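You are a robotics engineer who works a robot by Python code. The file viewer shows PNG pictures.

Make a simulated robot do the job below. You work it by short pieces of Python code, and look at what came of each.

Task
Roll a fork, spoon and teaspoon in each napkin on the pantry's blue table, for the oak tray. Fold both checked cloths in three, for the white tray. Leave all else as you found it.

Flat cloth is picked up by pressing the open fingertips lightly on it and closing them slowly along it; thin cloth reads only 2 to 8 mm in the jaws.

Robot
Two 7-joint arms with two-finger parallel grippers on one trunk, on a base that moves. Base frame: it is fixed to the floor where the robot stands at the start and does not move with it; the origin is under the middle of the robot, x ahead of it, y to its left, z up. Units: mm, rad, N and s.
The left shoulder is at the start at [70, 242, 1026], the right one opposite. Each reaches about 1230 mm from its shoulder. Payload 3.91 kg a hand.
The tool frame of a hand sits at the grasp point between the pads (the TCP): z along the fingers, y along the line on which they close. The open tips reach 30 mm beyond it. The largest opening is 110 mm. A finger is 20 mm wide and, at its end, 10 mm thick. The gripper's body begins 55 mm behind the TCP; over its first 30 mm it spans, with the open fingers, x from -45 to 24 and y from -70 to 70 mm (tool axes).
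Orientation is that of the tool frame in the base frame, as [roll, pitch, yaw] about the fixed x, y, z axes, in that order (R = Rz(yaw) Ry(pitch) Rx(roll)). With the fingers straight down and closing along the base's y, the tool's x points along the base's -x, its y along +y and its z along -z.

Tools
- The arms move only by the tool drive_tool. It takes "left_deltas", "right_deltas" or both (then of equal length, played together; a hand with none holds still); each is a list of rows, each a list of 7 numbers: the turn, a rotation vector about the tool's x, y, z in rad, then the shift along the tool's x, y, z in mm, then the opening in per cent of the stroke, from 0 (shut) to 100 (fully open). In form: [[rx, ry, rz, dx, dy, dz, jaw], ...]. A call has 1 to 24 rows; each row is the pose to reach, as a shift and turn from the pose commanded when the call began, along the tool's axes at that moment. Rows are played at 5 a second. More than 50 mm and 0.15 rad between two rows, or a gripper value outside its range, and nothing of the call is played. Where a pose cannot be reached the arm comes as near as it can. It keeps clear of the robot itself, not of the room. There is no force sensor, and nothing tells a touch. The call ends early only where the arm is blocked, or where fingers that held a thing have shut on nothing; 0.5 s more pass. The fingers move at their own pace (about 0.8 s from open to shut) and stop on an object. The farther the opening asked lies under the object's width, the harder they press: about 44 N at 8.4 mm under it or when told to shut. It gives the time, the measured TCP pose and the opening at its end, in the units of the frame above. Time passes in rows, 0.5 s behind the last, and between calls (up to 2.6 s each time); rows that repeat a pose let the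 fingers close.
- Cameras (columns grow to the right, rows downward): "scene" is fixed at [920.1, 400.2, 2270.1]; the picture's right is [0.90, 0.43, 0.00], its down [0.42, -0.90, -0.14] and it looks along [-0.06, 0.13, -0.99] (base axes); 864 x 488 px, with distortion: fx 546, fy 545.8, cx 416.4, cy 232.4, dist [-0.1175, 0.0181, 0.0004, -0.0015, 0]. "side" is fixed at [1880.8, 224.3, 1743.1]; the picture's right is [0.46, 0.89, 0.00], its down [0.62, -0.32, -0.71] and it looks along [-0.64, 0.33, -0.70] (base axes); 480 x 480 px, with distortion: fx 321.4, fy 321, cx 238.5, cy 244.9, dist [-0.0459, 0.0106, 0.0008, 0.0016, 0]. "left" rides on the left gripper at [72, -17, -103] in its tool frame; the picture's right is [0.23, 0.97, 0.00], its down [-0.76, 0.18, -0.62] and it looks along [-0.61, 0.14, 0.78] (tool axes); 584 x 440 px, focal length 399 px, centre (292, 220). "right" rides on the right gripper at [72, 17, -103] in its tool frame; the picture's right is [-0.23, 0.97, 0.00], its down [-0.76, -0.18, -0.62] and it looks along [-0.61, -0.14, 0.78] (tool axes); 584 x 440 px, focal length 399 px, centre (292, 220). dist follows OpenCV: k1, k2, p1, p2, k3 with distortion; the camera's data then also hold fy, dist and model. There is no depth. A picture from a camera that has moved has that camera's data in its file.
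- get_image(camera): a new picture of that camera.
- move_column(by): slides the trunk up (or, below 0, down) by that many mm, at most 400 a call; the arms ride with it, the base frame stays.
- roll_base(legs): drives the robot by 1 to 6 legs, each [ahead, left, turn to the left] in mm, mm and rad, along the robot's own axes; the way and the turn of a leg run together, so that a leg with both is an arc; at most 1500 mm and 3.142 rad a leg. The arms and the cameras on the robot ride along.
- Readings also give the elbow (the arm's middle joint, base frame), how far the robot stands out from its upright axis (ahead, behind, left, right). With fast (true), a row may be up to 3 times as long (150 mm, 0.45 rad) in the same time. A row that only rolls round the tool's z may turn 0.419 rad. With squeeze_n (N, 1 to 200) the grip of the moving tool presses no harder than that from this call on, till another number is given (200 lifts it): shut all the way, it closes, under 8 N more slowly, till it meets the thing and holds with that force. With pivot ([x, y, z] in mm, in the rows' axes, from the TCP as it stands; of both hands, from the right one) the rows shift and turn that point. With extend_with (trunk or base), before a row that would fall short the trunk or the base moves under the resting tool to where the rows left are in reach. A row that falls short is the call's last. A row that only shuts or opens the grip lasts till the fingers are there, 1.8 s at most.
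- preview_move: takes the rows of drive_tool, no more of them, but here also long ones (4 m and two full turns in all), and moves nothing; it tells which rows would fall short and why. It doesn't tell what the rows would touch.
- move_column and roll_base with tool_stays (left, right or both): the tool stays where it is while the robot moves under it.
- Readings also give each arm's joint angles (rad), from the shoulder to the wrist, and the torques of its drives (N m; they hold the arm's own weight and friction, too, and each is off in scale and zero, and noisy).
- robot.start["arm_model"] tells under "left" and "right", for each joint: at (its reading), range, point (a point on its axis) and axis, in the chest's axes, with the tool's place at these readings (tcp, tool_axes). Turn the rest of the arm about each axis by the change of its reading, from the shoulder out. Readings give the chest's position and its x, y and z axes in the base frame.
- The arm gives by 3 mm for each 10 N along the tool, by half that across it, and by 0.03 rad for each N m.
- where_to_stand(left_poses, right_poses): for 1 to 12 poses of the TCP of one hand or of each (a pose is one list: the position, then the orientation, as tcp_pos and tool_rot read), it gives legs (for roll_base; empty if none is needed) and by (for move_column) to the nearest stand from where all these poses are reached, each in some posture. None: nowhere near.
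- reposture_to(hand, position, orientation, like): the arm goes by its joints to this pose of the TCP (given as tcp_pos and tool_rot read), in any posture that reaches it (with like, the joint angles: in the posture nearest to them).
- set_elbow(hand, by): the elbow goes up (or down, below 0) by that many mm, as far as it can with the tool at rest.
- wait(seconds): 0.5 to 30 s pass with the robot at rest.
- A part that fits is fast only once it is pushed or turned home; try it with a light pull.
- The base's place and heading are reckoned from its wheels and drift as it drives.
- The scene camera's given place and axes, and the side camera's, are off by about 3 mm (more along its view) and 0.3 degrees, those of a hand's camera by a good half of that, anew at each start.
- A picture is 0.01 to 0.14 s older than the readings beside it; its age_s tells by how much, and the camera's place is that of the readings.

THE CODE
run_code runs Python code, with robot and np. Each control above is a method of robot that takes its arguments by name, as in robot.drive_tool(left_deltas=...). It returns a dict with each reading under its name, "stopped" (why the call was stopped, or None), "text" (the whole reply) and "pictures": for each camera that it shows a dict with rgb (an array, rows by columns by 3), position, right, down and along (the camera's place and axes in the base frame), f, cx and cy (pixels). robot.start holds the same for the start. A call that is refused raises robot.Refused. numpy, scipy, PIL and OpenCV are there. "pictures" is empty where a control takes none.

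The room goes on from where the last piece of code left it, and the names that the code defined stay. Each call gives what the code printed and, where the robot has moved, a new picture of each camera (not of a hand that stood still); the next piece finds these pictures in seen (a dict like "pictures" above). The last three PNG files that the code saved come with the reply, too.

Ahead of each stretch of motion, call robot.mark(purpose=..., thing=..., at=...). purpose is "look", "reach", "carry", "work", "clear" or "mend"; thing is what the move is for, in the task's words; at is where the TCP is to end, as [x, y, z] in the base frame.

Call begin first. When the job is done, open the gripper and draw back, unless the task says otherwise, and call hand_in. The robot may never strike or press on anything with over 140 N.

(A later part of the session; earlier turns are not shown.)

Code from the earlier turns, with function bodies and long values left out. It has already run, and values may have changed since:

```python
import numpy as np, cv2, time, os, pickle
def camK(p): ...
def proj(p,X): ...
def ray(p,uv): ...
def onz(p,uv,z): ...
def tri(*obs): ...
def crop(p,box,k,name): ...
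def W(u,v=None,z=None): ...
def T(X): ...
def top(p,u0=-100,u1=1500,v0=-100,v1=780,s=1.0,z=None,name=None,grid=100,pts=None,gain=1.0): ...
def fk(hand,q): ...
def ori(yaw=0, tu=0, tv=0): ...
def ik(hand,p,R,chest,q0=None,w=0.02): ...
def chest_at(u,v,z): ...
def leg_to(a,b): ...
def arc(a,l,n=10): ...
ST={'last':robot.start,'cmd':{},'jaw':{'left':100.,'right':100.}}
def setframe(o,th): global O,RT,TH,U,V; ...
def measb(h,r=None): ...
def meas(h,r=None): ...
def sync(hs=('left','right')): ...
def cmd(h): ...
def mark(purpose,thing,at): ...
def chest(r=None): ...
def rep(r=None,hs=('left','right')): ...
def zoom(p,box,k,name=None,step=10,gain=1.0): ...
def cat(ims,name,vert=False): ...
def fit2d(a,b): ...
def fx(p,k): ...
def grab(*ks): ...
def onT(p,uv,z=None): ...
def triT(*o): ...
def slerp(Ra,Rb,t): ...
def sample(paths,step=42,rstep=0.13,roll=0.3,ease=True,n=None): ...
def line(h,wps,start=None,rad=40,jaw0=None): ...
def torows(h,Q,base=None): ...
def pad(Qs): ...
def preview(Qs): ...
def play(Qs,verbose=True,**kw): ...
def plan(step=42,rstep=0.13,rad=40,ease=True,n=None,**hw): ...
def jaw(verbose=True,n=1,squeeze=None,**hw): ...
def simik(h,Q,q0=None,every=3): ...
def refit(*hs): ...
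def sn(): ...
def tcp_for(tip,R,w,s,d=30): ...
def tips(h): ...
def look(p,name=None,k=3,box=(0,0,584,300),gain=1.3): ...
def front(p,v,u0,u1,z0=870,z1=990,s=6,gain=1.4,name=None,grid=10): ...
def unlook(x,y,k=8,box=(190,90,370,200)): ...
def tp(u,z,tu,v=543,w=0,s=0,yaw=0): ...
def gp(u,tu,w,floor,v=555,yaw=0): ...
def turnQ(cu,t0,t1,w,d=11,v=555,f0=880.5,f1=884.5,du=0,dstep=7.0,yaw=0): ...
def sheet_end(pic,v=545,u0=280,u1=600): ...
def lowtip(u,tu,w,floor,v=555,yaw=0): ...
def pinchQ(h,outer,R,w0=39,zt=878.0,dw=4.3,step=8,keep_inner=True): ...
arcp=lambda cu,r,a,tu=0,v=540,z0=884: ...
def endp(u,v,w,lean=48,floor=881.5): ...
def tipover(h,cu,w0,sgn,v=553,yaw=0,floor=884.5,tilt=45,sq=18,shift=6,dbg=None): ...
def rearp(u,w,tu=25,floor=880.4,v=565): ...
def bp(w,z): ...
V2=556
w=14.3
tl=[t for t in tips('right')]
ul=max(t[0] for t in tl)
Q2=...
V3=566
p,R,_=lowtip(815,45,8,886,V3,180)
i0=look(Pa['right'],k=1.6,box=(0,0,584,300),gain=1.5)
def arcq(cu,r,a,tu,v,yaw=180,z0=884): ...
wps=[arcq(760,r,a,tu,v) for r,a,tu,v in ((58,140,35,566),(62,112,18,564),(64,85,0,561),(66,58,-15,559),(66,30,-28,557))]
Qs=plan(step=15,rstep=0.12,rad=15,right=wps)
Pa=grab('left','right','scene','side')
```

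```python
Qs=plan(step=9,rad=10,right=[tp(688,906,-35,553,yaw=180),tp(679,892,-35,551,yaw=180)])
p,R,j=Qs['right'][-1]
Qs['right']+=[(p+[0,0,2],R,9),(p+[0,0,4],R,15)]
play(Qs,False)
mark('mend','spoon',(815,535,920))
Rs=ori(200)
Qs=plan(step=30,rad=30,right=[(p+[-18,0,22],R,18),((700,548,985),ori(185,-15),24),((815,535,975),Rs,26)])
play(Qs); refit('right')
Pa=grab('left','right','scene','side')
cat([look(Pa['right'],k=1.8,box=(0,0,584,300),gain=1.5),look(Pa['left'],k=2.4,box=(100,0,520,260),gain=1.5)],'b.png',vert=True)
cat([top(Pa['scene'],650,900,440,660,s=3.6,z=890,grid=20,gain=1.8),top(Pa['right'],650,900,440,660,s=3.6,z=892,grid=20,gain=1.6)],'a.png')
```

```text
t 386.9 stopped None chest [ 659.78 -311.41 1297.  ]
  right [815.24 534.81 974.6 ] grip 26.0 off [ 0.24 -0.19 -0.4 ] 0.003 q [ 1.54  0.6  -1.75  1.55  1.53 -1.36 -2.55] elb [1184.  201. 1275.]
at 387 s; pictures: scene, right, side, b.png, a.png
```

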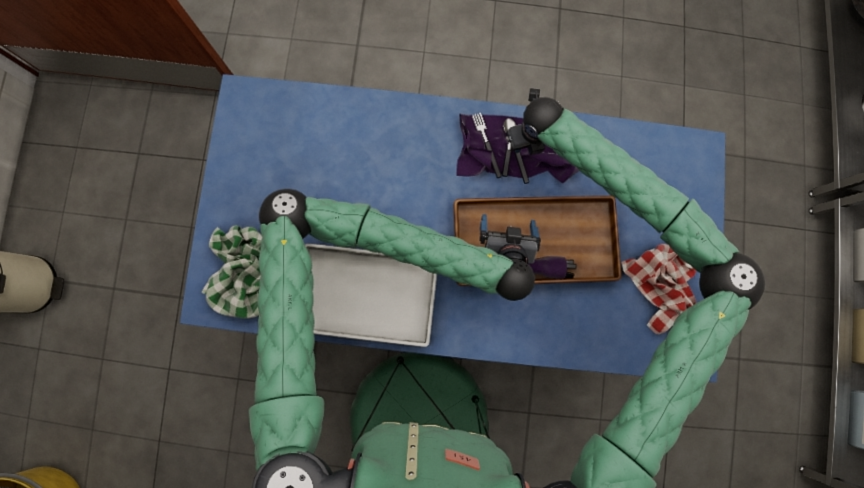

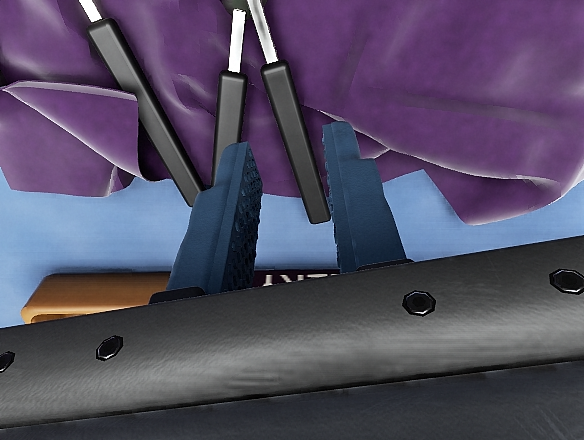

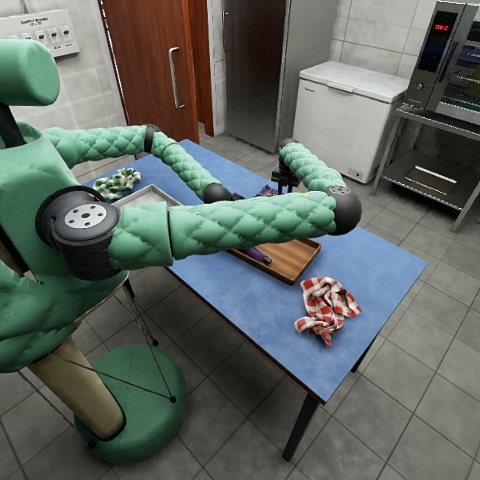

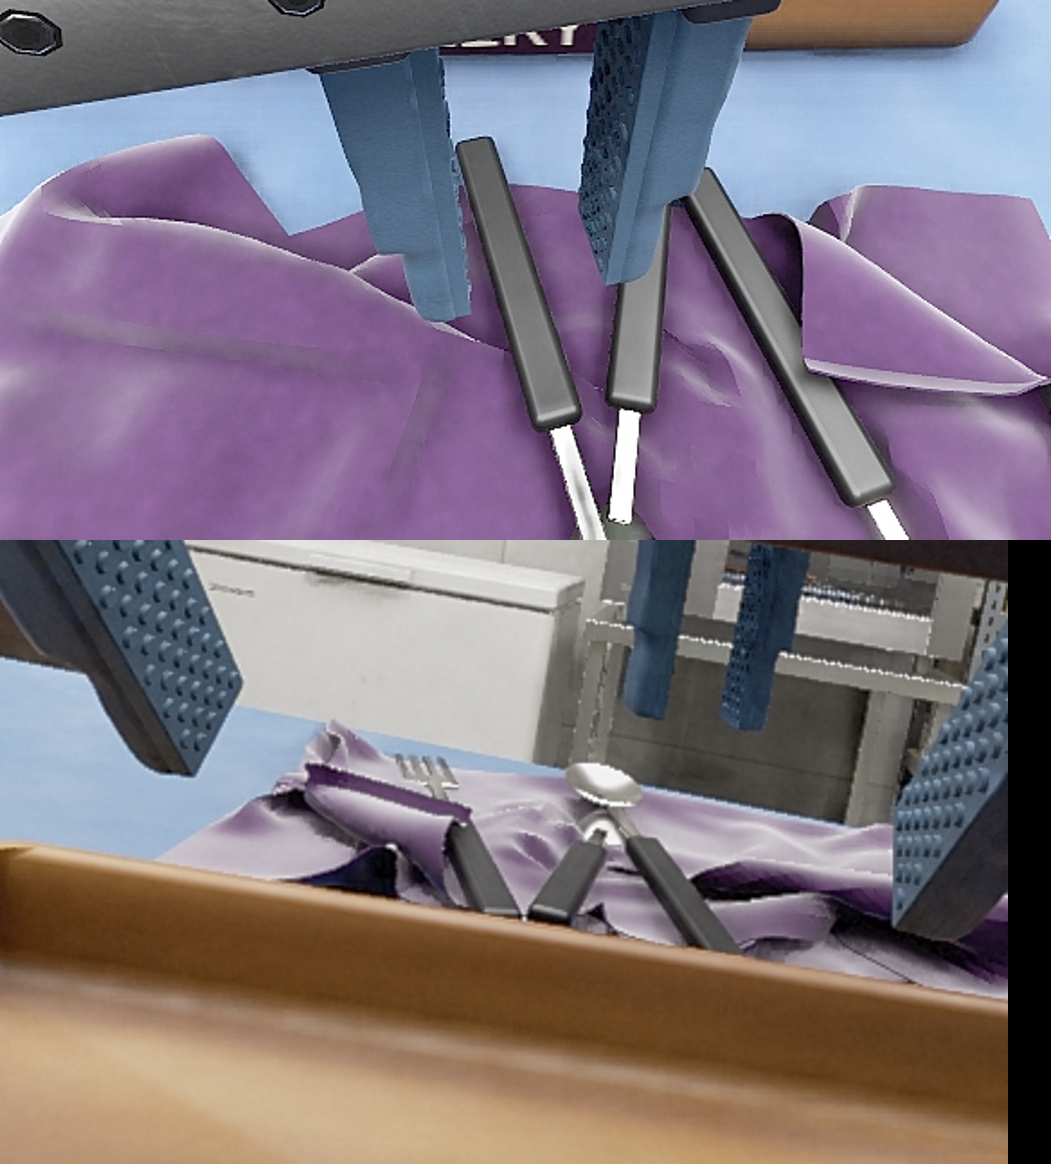

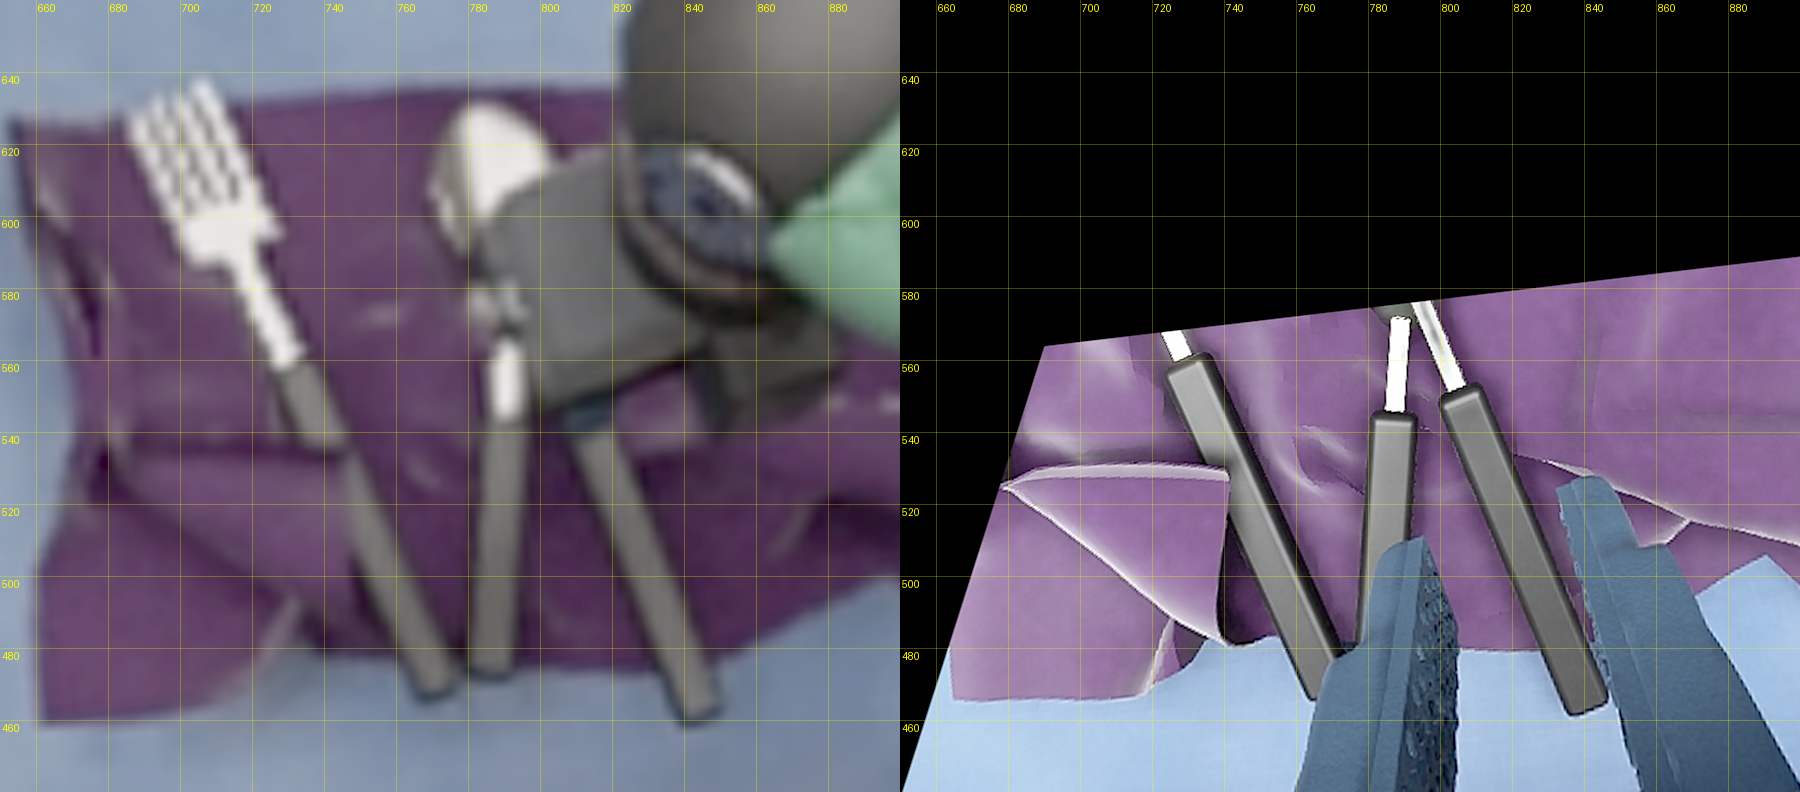

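```python
print('spoon',triT((Pa['left'],(252.5,135.8)),(Pa['right'],(275,63))))
print('tsp',triT((Pa['left'],(273,131.5)),(Pa['right'],(234,73))))
for z in (889,895): print(z,[onT(Pa['right'],uv,z) for uv in ((275,64),(320,221),(234,74),(226,145),(102,22),(195,200))])
cat([zoom(Pa['left'],(210,90,350,180),7,gain=1.6),zoom(Pa['right'],(70,0,350,240),3,gain=1.5)],'a.png',vert=True)
```

```text
spoon (array([805.59, 551.83, 891.83]), [0.4, 0.4])
tsp (array([787.49, 543.43, 886.81]), [0.5, 0.5])
889 [array([805.98, 550.52, 889.  ]), array([841.6 , 461.28, 889.  ]), array([787.26, 543.69, 889.  ]), array([784.11, 506.01, 889.  ]), array([729.55, 559.38, 889.  ]), array([766.73, 468.11, 889.  ])]
895 [array([806.02, 552.36, 895.  ]), array([840.51, 465.94, 895.  ]), array([787.89, 545.75, 895.  ]), array([784.84, 509.26, 895.  ]), array([732.  , 560.95, 895.  ]), array([768.01, 472.57, 895.  ])]
at 387 s; pictures: a.png
```

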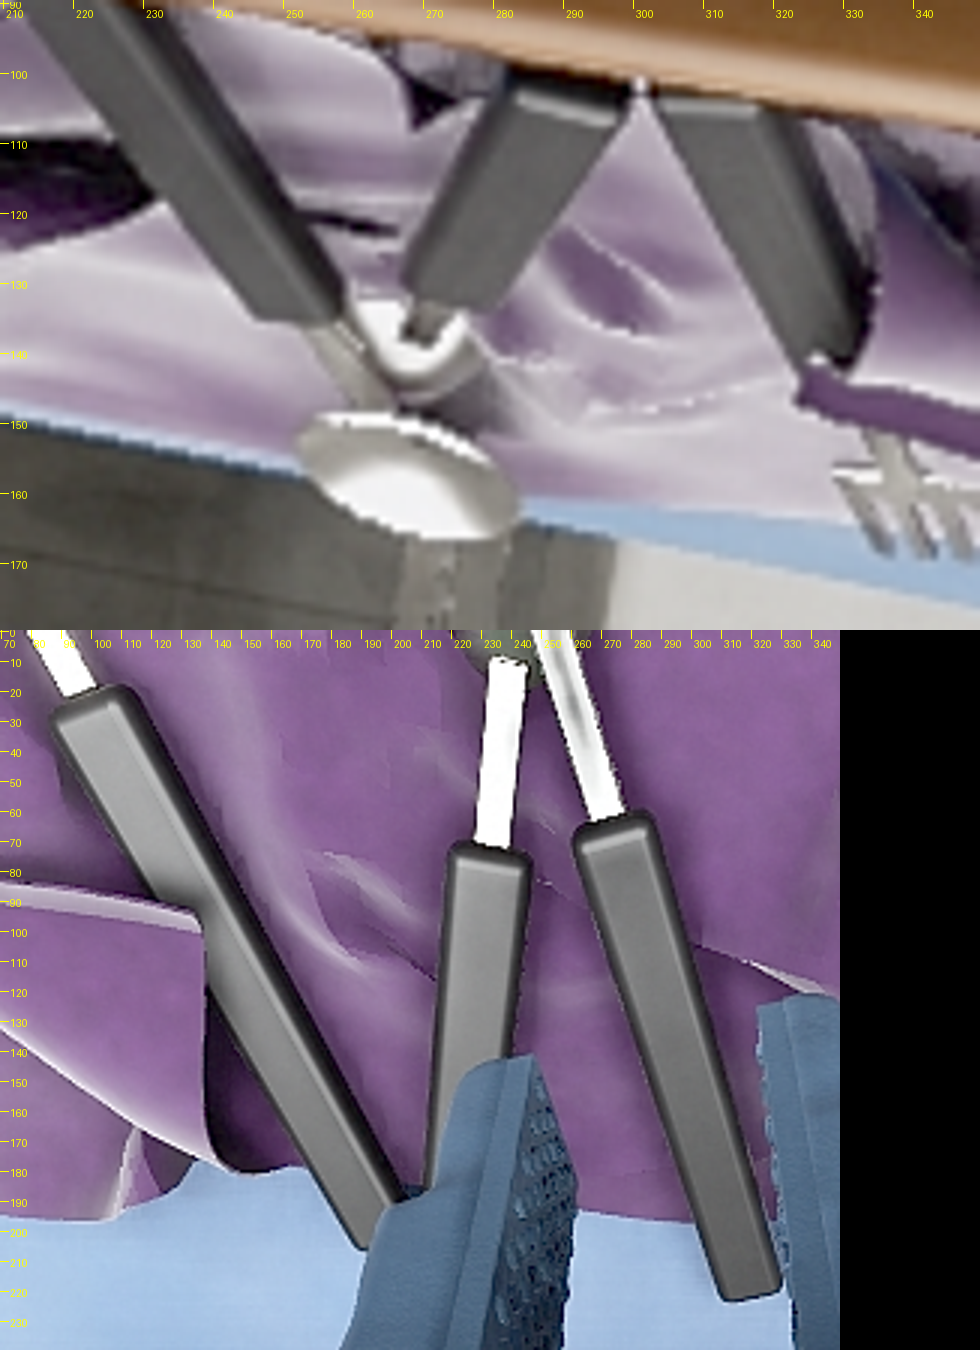

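```python
def pick(g,R,w,thing,pre=22,sq=15,purpose='mend'):
    g=np.array(g,float); mark(purpose,thing,g)
    Qs=plan(step=16,rstep=0.1,rad=10,right=[(g+[0,0,pre],R,w),(g,R,w)])
    Qs['right']+=[Qs['right'][-1]]
    play(Qs,False); jaw(right=0,squeeze=sq)
    assert 10<ST['last']['right_grip_width']<17
def put(via,g,R,thing,wopen=21,purpose='mend',step=40):
    g=np.array(g,float); mark(purpose,thing,g)
    Qs=plan(step=step,rad=28,right=[(p_,R_,0) for p_,R_ in via]+[(g+[0,0,30],R,0),(g+[0,0,9],R,0)],ease=True)
    Qs['right']+=[(g+[0,0,3],R,0),(g,R,0),(g,R,0),(g,R,wopen)]
    play(Qs)
g=np.array([817.1,522.8,917]); R=ori(201.7)
pick(g,R,20,'spoon')
Rk=ori(180,0,3.8); gk=tcp_for((1115,533,882.8),Rk,0,0)
put([(g+[0,0,55],R)],gk,Rk,'spoon')
mark('mend','teaspoon',(786,532,914))
Qs=plan(step=42,rad=28,right=[(gk+[0,0,50],Rk,21),((786.3,531.7,965),ori(175.2),22)])
play(Qs); refit('right')
Pa=grab('left','right','scene')
cat([top(Pa['scene'],650,1160,440,660,s=2,z=888,grid=20,gain=1.8),top(Pa['right'],690,860,440,620,s=5,z=889,grid=10,gain=1.6)],'a.png',vert=True)
```

```text
t 389.5 stopped None chest [ 659.81 -311.63 1293.9 ]
  right [817.19 522.88 917.1 ] grip 13.3 off [0.09 0.08 0.1 ] 0.004 q [ 1.49  0.59 -1.79  1.55  1.5  -1.31 -2.57] elb [1184.  200. 1249.]
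t 392.7 stopped None chest [ 661.88 -312.09 1295.6 ]
  right [1114.95  535.23  912.5 ] grip 21.3 off [-0.05  0.24 -0.23] 0.005 q [ 1.48  0.89 -1.77  1.4   1.59 -1.34 -2.66] elb [1306.   98. 1254.]
t 395.2 stopped None chest [ 659.41 -311.27 1294.6 ]
  right [786.29 531.33 964.7 ] grip 21.3 off [-0.01 -0.37 -0.3 ] 0.005 q [ 1.52  0.56 -1.75  1.54  1.53 -1.36 -2.09] elb [1166.  211. 1267.]
at 395 s; pictures: scene, right, side, a.png
```

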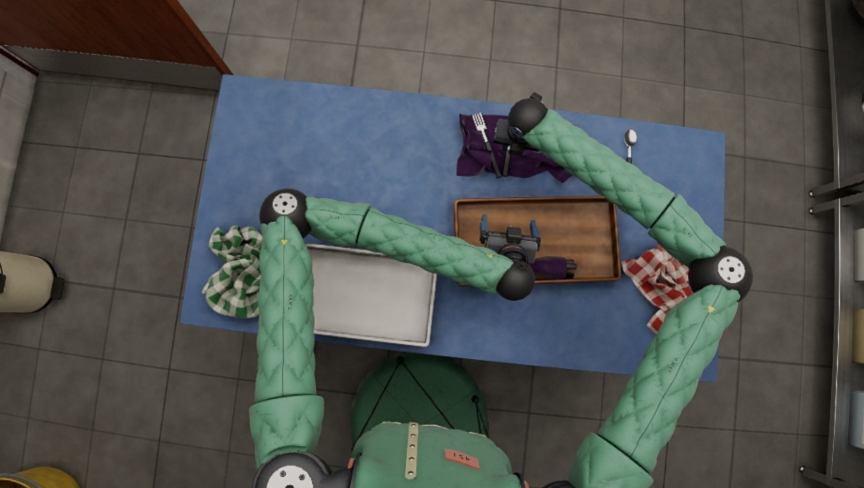

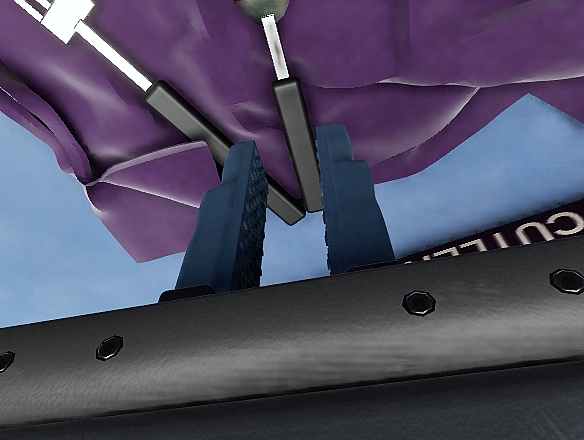

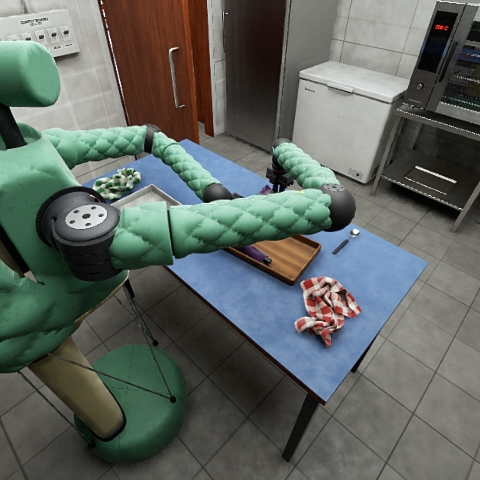

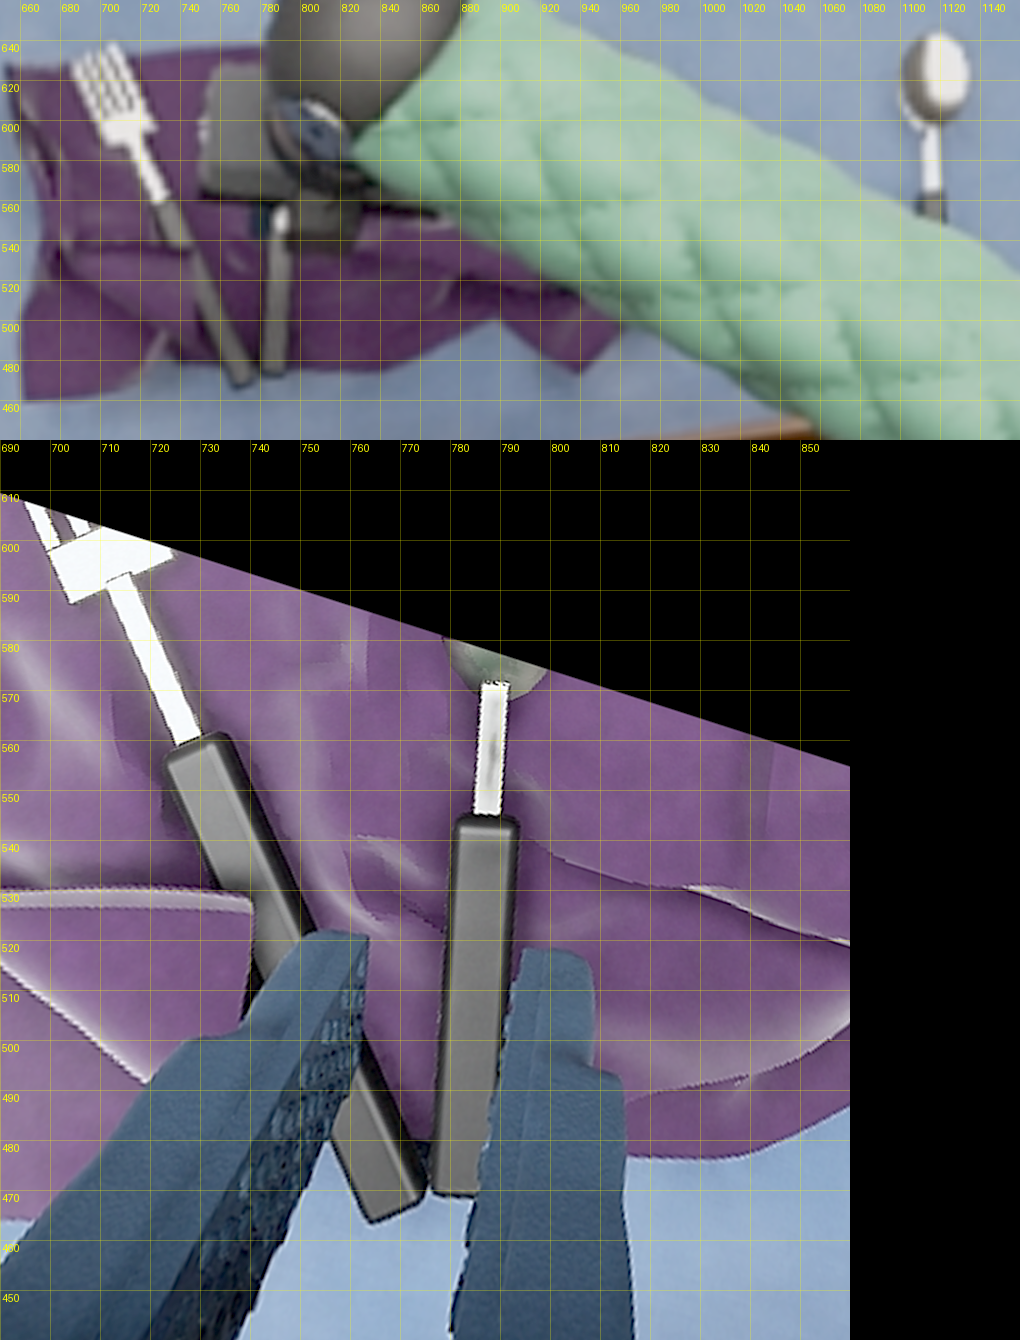

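```python
g=np.array([786.6,532,914.5]); R=ori(176.7)
pick(g,R,20,'teaspoon')
Rk=ori(180); gk=np.array([1075,545,912.6])
put([(g+[0,0,55],R)],gk,Rk,'teaspoon')
mark('mend','fork',(731.5,555,914))
Qs=plan(step=42,rad=28,right=[(gk+[0,0,50],Rk,21),((731.5,555,968),ori(202),21)])
play(Qs); refit('right')
Pa=grab('left','right','scene')
cat([top(Pa['scene'],650,1160,440,660,s=2,z=888,grid=20,gain=1.8),top(Pa['right'],650,820,440,620,s=5,z=889,grid=10,gain=1.6)],'a.png',vert=True)
look(Pa['left'],'b.png',k=4,box=(220,60,460,220),gain=1.5)
```

```text
t 397.6 stopped None chest [ 659.43 -311.49 1298.3 ]
  right [786.57 532.08 914.8 ] grip 13.3 off [-0.03  0.08  0.3 ] 0.004 q [ 1.47  0.54 -1.76  1.51  1.48 -1.31 -2.12] elb [1160.  213. 1242.]
t 400.6 stopped None chest [ 661.69 -312.02 1294.1 ]
  right [1075.04  544.7   912.3 ] grip 21.3 off [ 0.04 -0.3  -0.3 ] 0.002 q [ 1.48  0.86 -1.78  1.44  1.54 -1.28 -2.57] elb [1296.  108. 1254.]
t 403.3 stopped None chest [ 658.75 -311.02 1293.3 ]
  right [731.25 555.74 968.1 ] grip 21.3 off [-0.25  0.74  0.1 ] 0.007 q [ 1.53  0.45 -1.74  1.44  1.55 -1.37 -2.54] elb [1114.  237. 1266.]
at 403 s; pictures: scene, right, side, a.png, b.png
```

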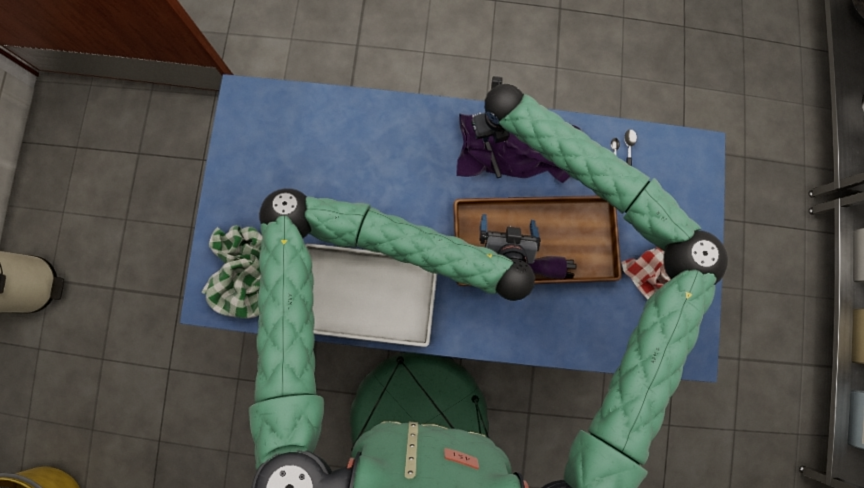

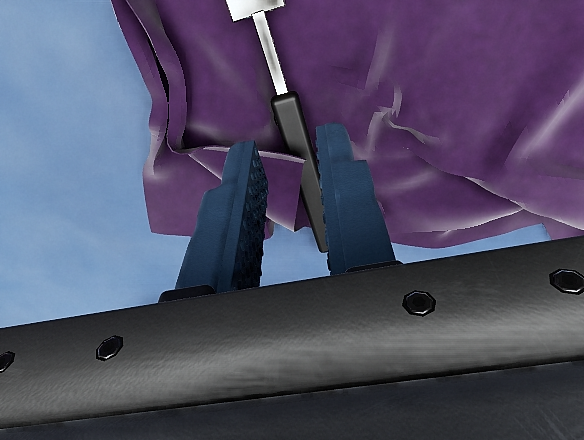

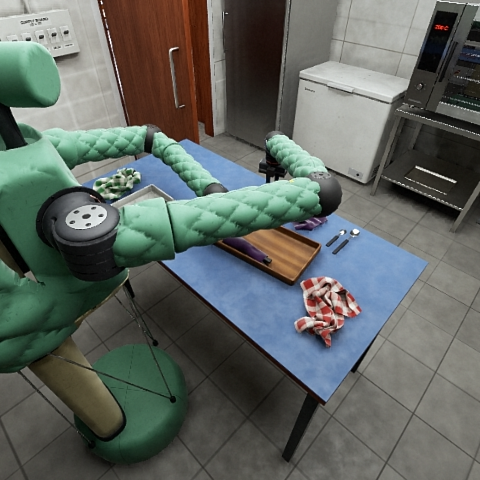

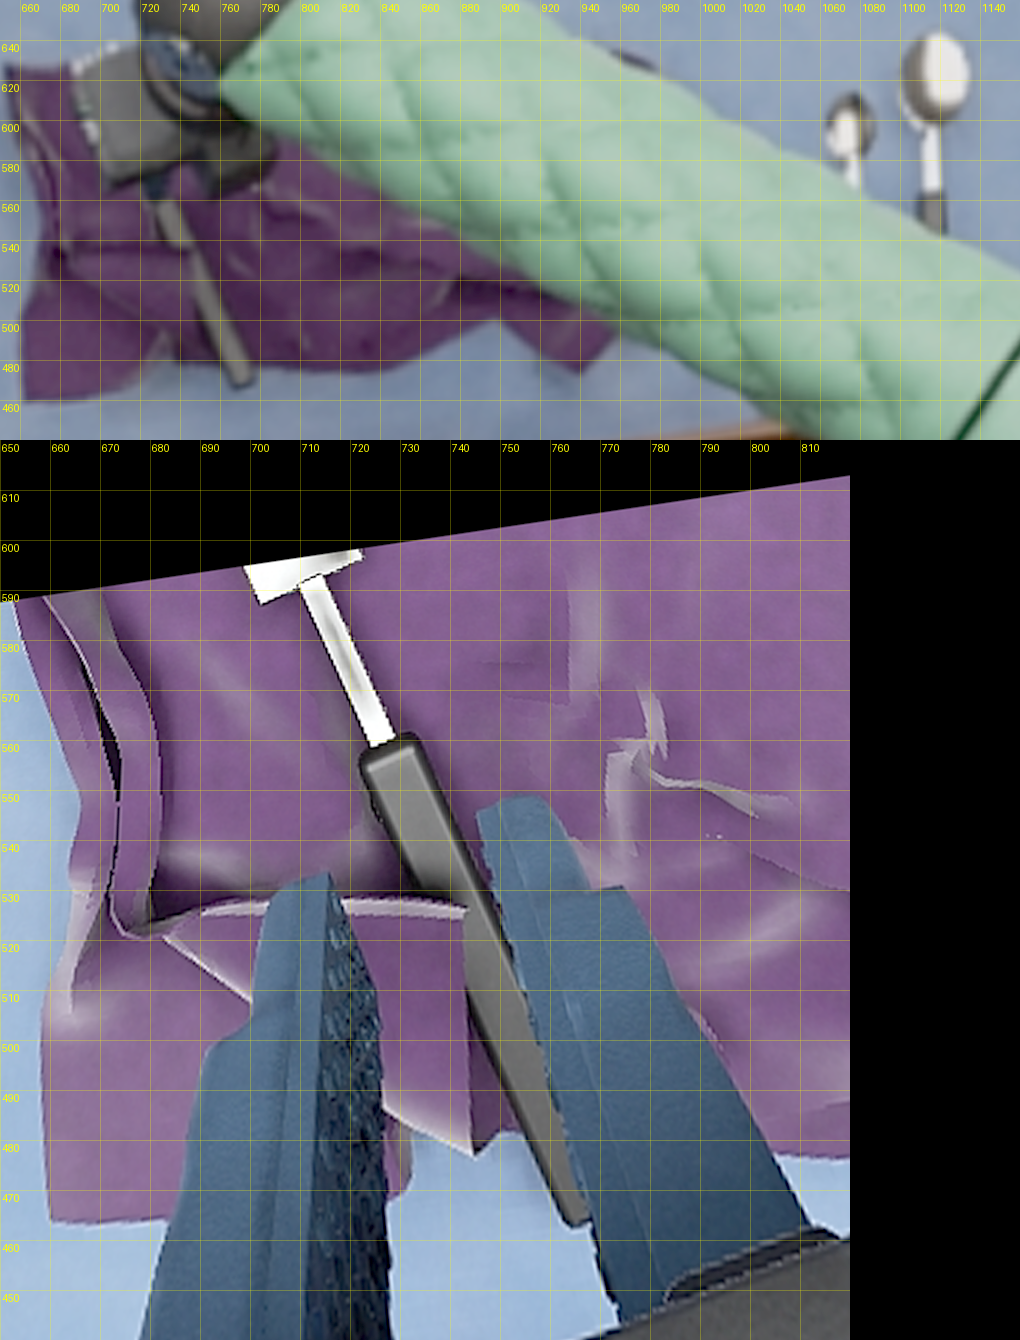

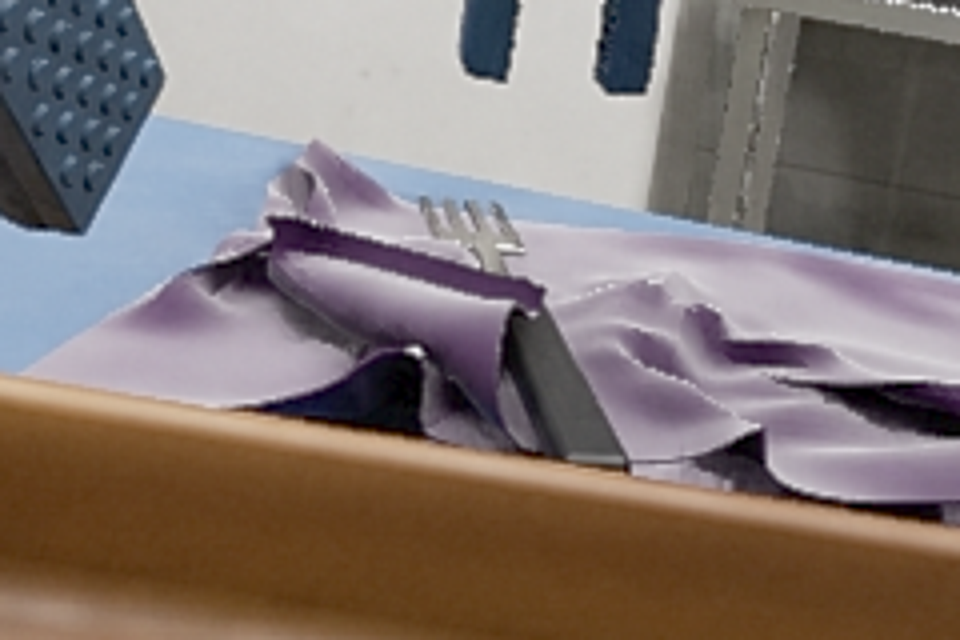

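```python
g=np.array([731,553.2,914.5]); R=ori(202.5)
pick(g,R,20,'fork')
Rk=ori(180); gk=np.array([1035,556,912.6])
put([(g+[14,4,8],R),(g+[30,6,55],R)],gk,Rk,'fork')
mark('mend','napkin 2: corner of the upper layer',(730,520,930))
Qs=plan(step=42,rstep=0.14,rad=28,right=[(gk+[0,0,50],Rk,21),((735,515,985),ori(100),28)])
play(Qs); refit('right')
Pa=grab('left','right','scene')
cat([top(Pa['scene'],650,1160,440,660,s=2,z=888,grid=20,gain=1.8),top(Pa['right'],630,800,440,650,s=5,z=895,grid=10,gain=1.6)],'a.png',vert=True)
look(Pa['left'],'b.png',k=4,box=(220,60,460,220),gain=1.5)
```

```text
t 406.2 stopped None chest [ 658.9  -311.19 1292.7 ]
  right [730.95 553.5  915.1 ] grip 13.5 off [-0.05  0.3   0.6 ] 0.005 q [ 1.48  0.44 -1.77  1.42  1.51 -1.32 -2.56] elb [1109.  238. 1240.]
t 409.4 stopped None chest [ 661.21 -312.16 1294.4 ]
  right [1035.31  556.66  913.6 ] grip 20.5 off [0.31 0.66 1.  ] 0.007 q [ 1.48  0.81 -1.78  1.43  1.54 -1.28 -2.54] elb [1276.  129. 1252.]
t 412.7 stopped None chest [ 658.87 -311.28 1293.7 ]
  right [734.75 514.82 985.4 ] grip 26.5 off [-0.25 -0.18  0.4 ] 0.004 q [ 1.55  0.5  -1.75  1.57  1.54 -1.38 -0.69] elb [1140.  226. 1278.]
at 413 s; pictures: scene, right, side, a.png, b.png
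```

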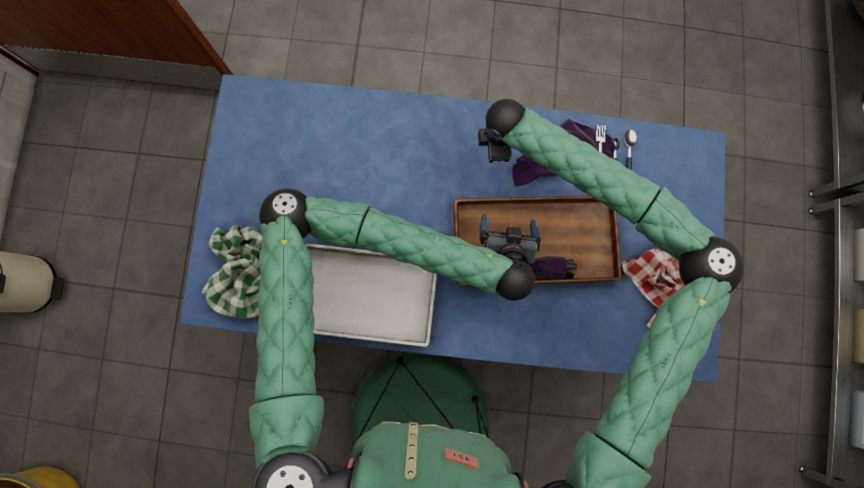

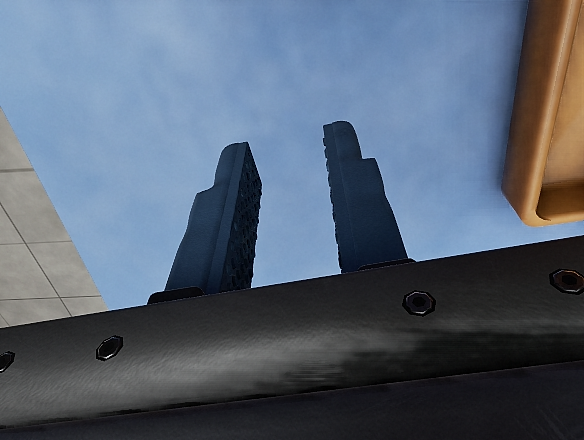

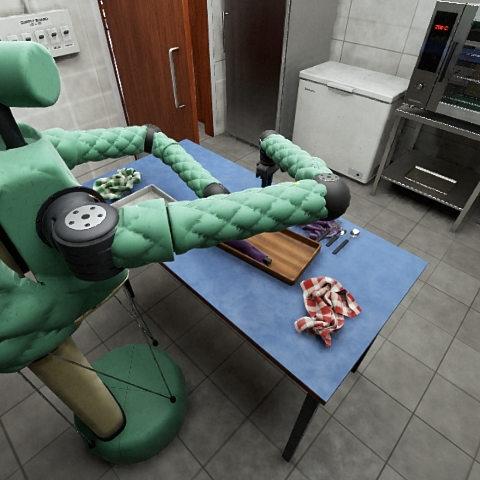

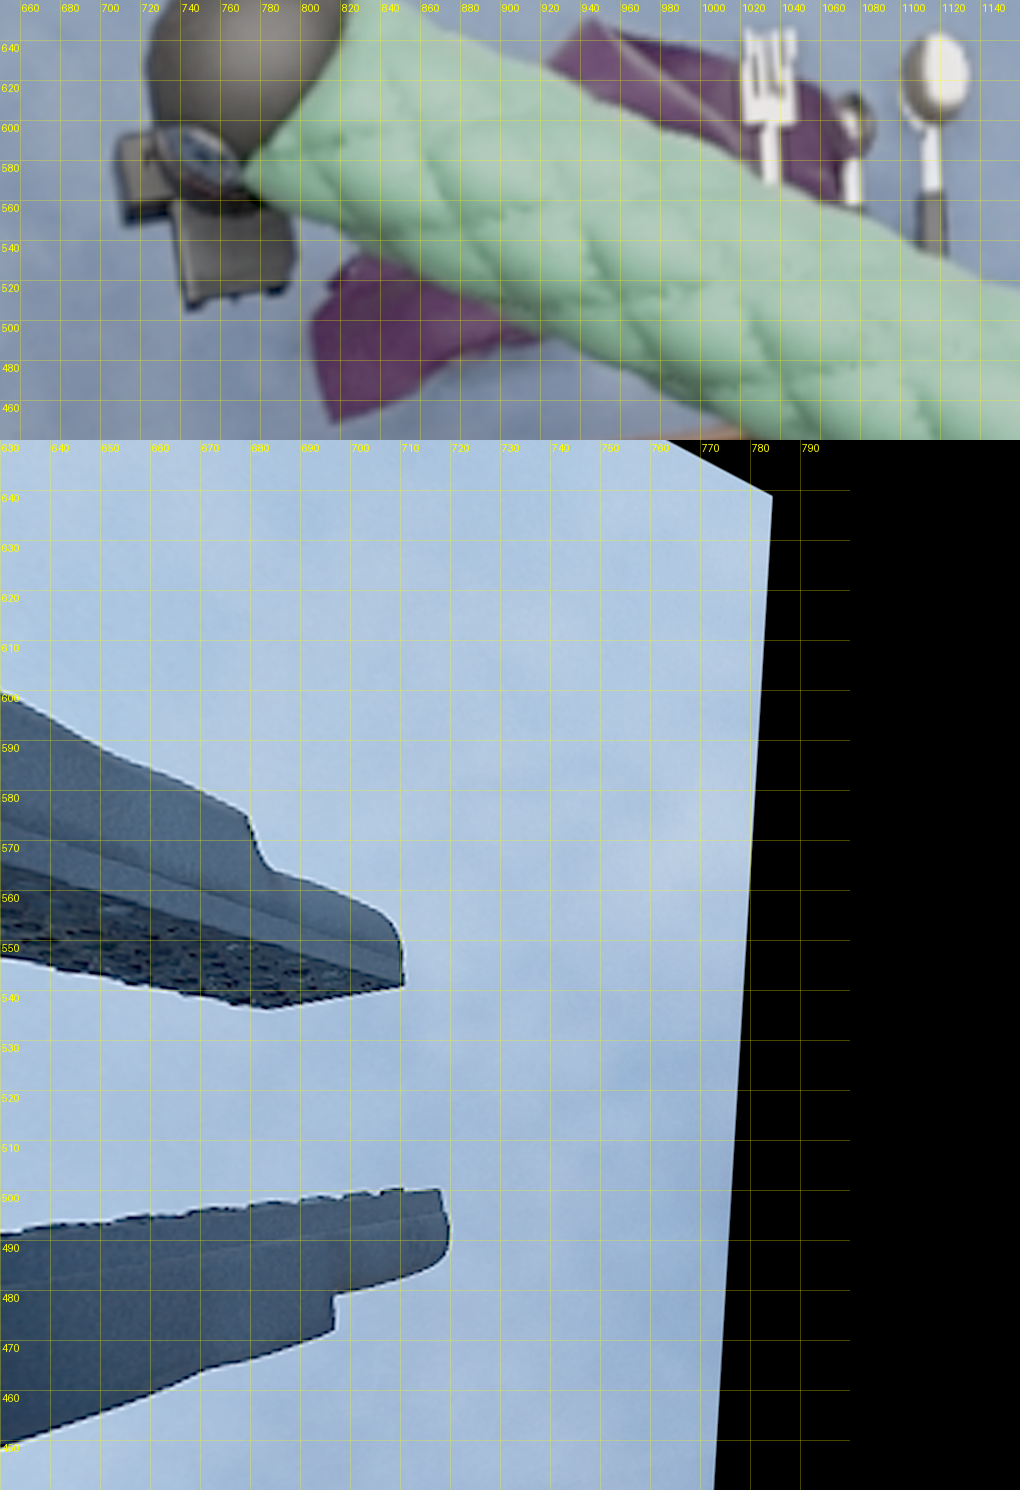

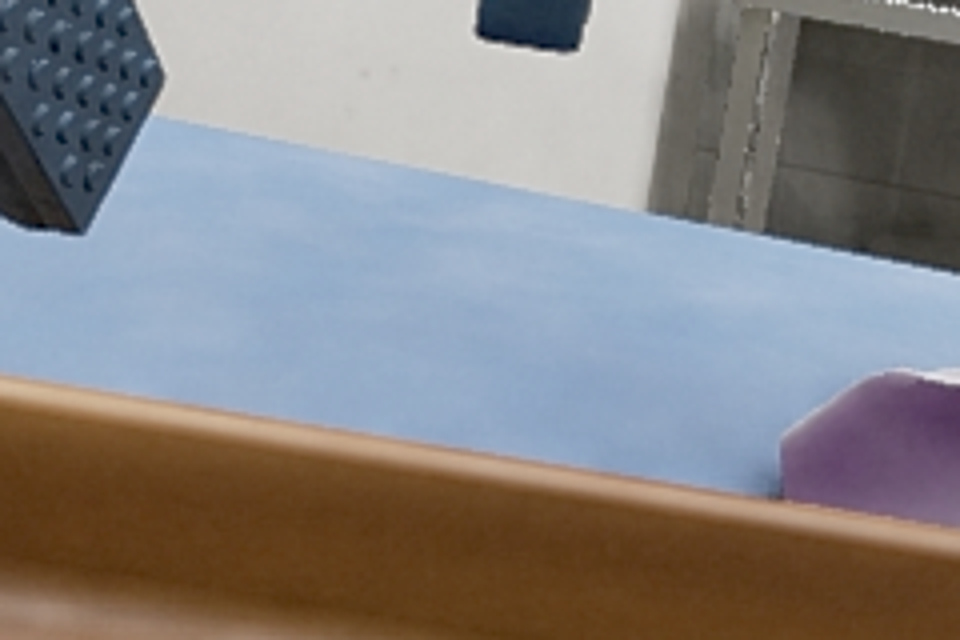

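```python
mark('mend','fork',(1035,545,920))
Qs=plan(step=42,rstep=0.14,rad=28,right=[((1035,540,985),ori(180),21)])
play(Qs); refit('right')
Pa=grab('left','right','scene','side')
cat([top(Pa['scene'],780,1160,420,680,s=2.7,z=890,grid=20,gain=1.8),top(Pa['right'],780,1160,420,680,s=2.7,z=892,grid=20,gain=1.6)],'a.png',vert=True)
cat([look(Pa['right'],k=1.8,box=(0,0,584,300),gain=1.5),look(Pa['left'],k=3,box=(0,40,330,200),gain=1.5)],'b.png',vert=True)
```

```text
t 415.4 stopped None chest [ 661.6  -311.98 1292.9 ]
  right [1035.1   540.94  985.5 ] grip 20.5 off [0.1  0.94 0.5 ] 0.002 q [ 1.57  0.85 -1.77  1.51  1.57 -1.36 -2.5 ] elb [1294.  113. 1285.]
at 415 s; pictures: scene, right, side, a.png, b.png
```

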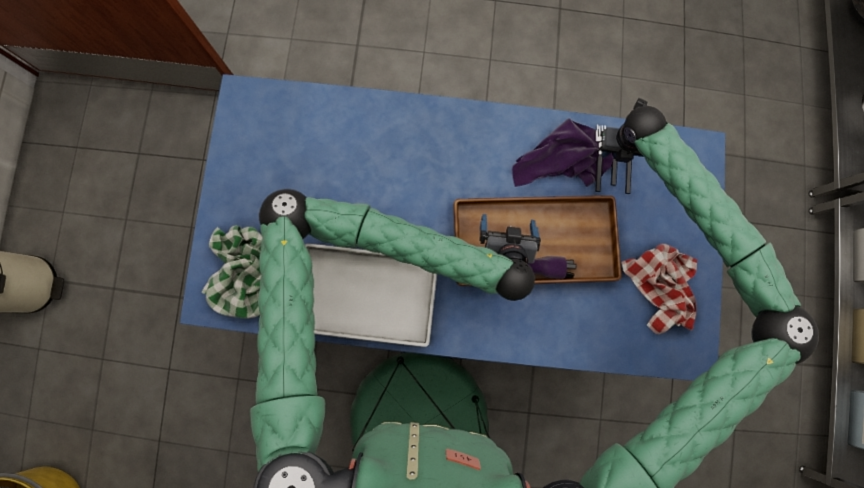

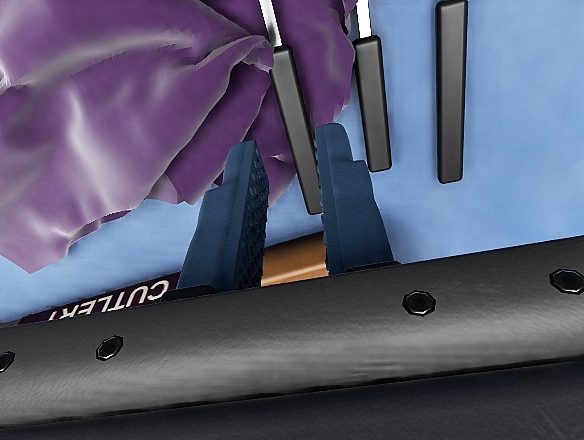

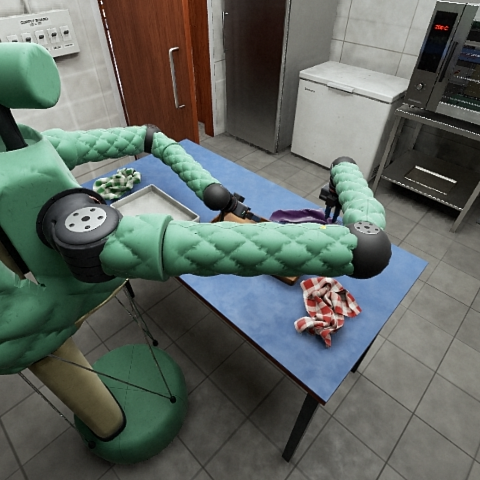

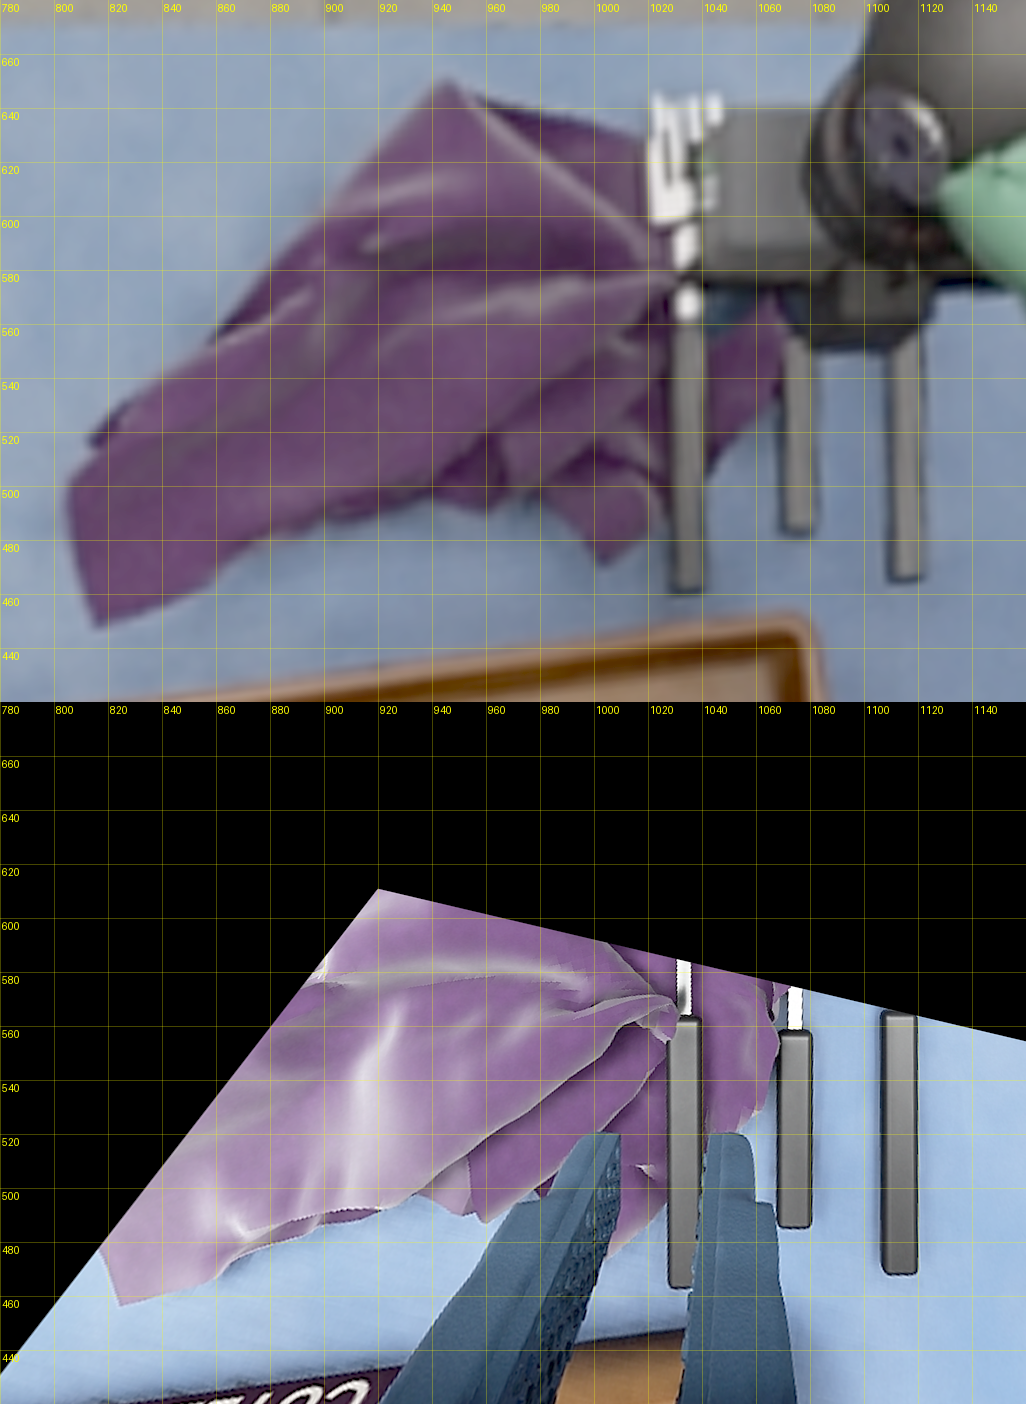

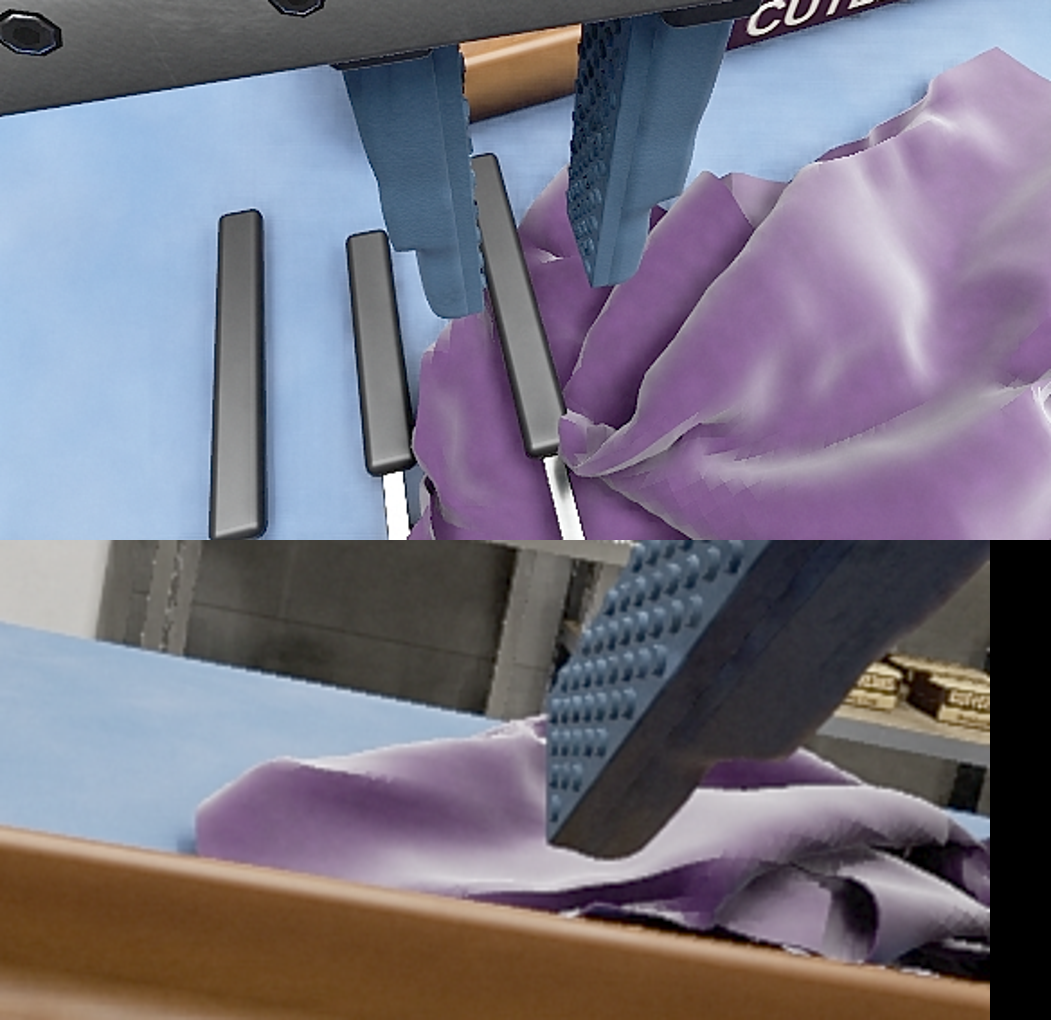

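```python
print([onT(Pa['right'],uv,z) for uv,z in (((314,212),888),((281,47),894))])
mark('mend','fork, and corner of napkin 2',(1033,480,913))
RL=ori(-117)
Qs=plan(step=30,rstep=0.14,rad=30,left=[((810,420,1000),ori(-70,0,-15),60),((824,464,968),RL,34)])
n=len(Qs['left'])
Qr=sample({'right':line('right',[((1033.5,481,950),ori(180),21),((1033.5,481,932),ori(180),21)])},n=n)['right']
Qs['right']=Qr
play(Qs); refit('right','left')
Pa=grab('left','right','scene','side')
cat([top(Pa['left'],770,900,410,540,s=5,z=882,grid=10,gain=1.4),top(Pa['right'],970,1100,420,550,s=5,z=889,grid=10,gain=1.6)],'a.png')
cat([look(Pa['right'],k=1.6,box=(0,0,584,300),gain=1.5),look(Pa['left'],k=1.6,box=(0,0,584,300),gain=1.5)],'b.png',vert=True)
```

```text
[array([1030.76,  461.25,  888.  ]), array([1035.42,  563.99,  894.  ])]
t 419.1 stopped None chest [ 662.3  -310.96 1294.1 ]
  left [824.23 464.31 967.8 ] grip 34.3 off [ 0.23  0.31 -0.2 ] 0.004 q [ 1.49  0.2  -1.7   1.48  1.49 -1.42 -0.74] elb [ 355.  286. 1246.]
  right [1033.06  481.49  931.2 ] grip 20.5 off [-0.44  0.49 -0.8 ] 0.004 q [ 1.5   0.93 -1.78  1.66  1.5  -1.3  -2.41] elb [1320.   83. 1264.]
at 419 s; pictures: scene, right, left, side, a.png, b.png
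```

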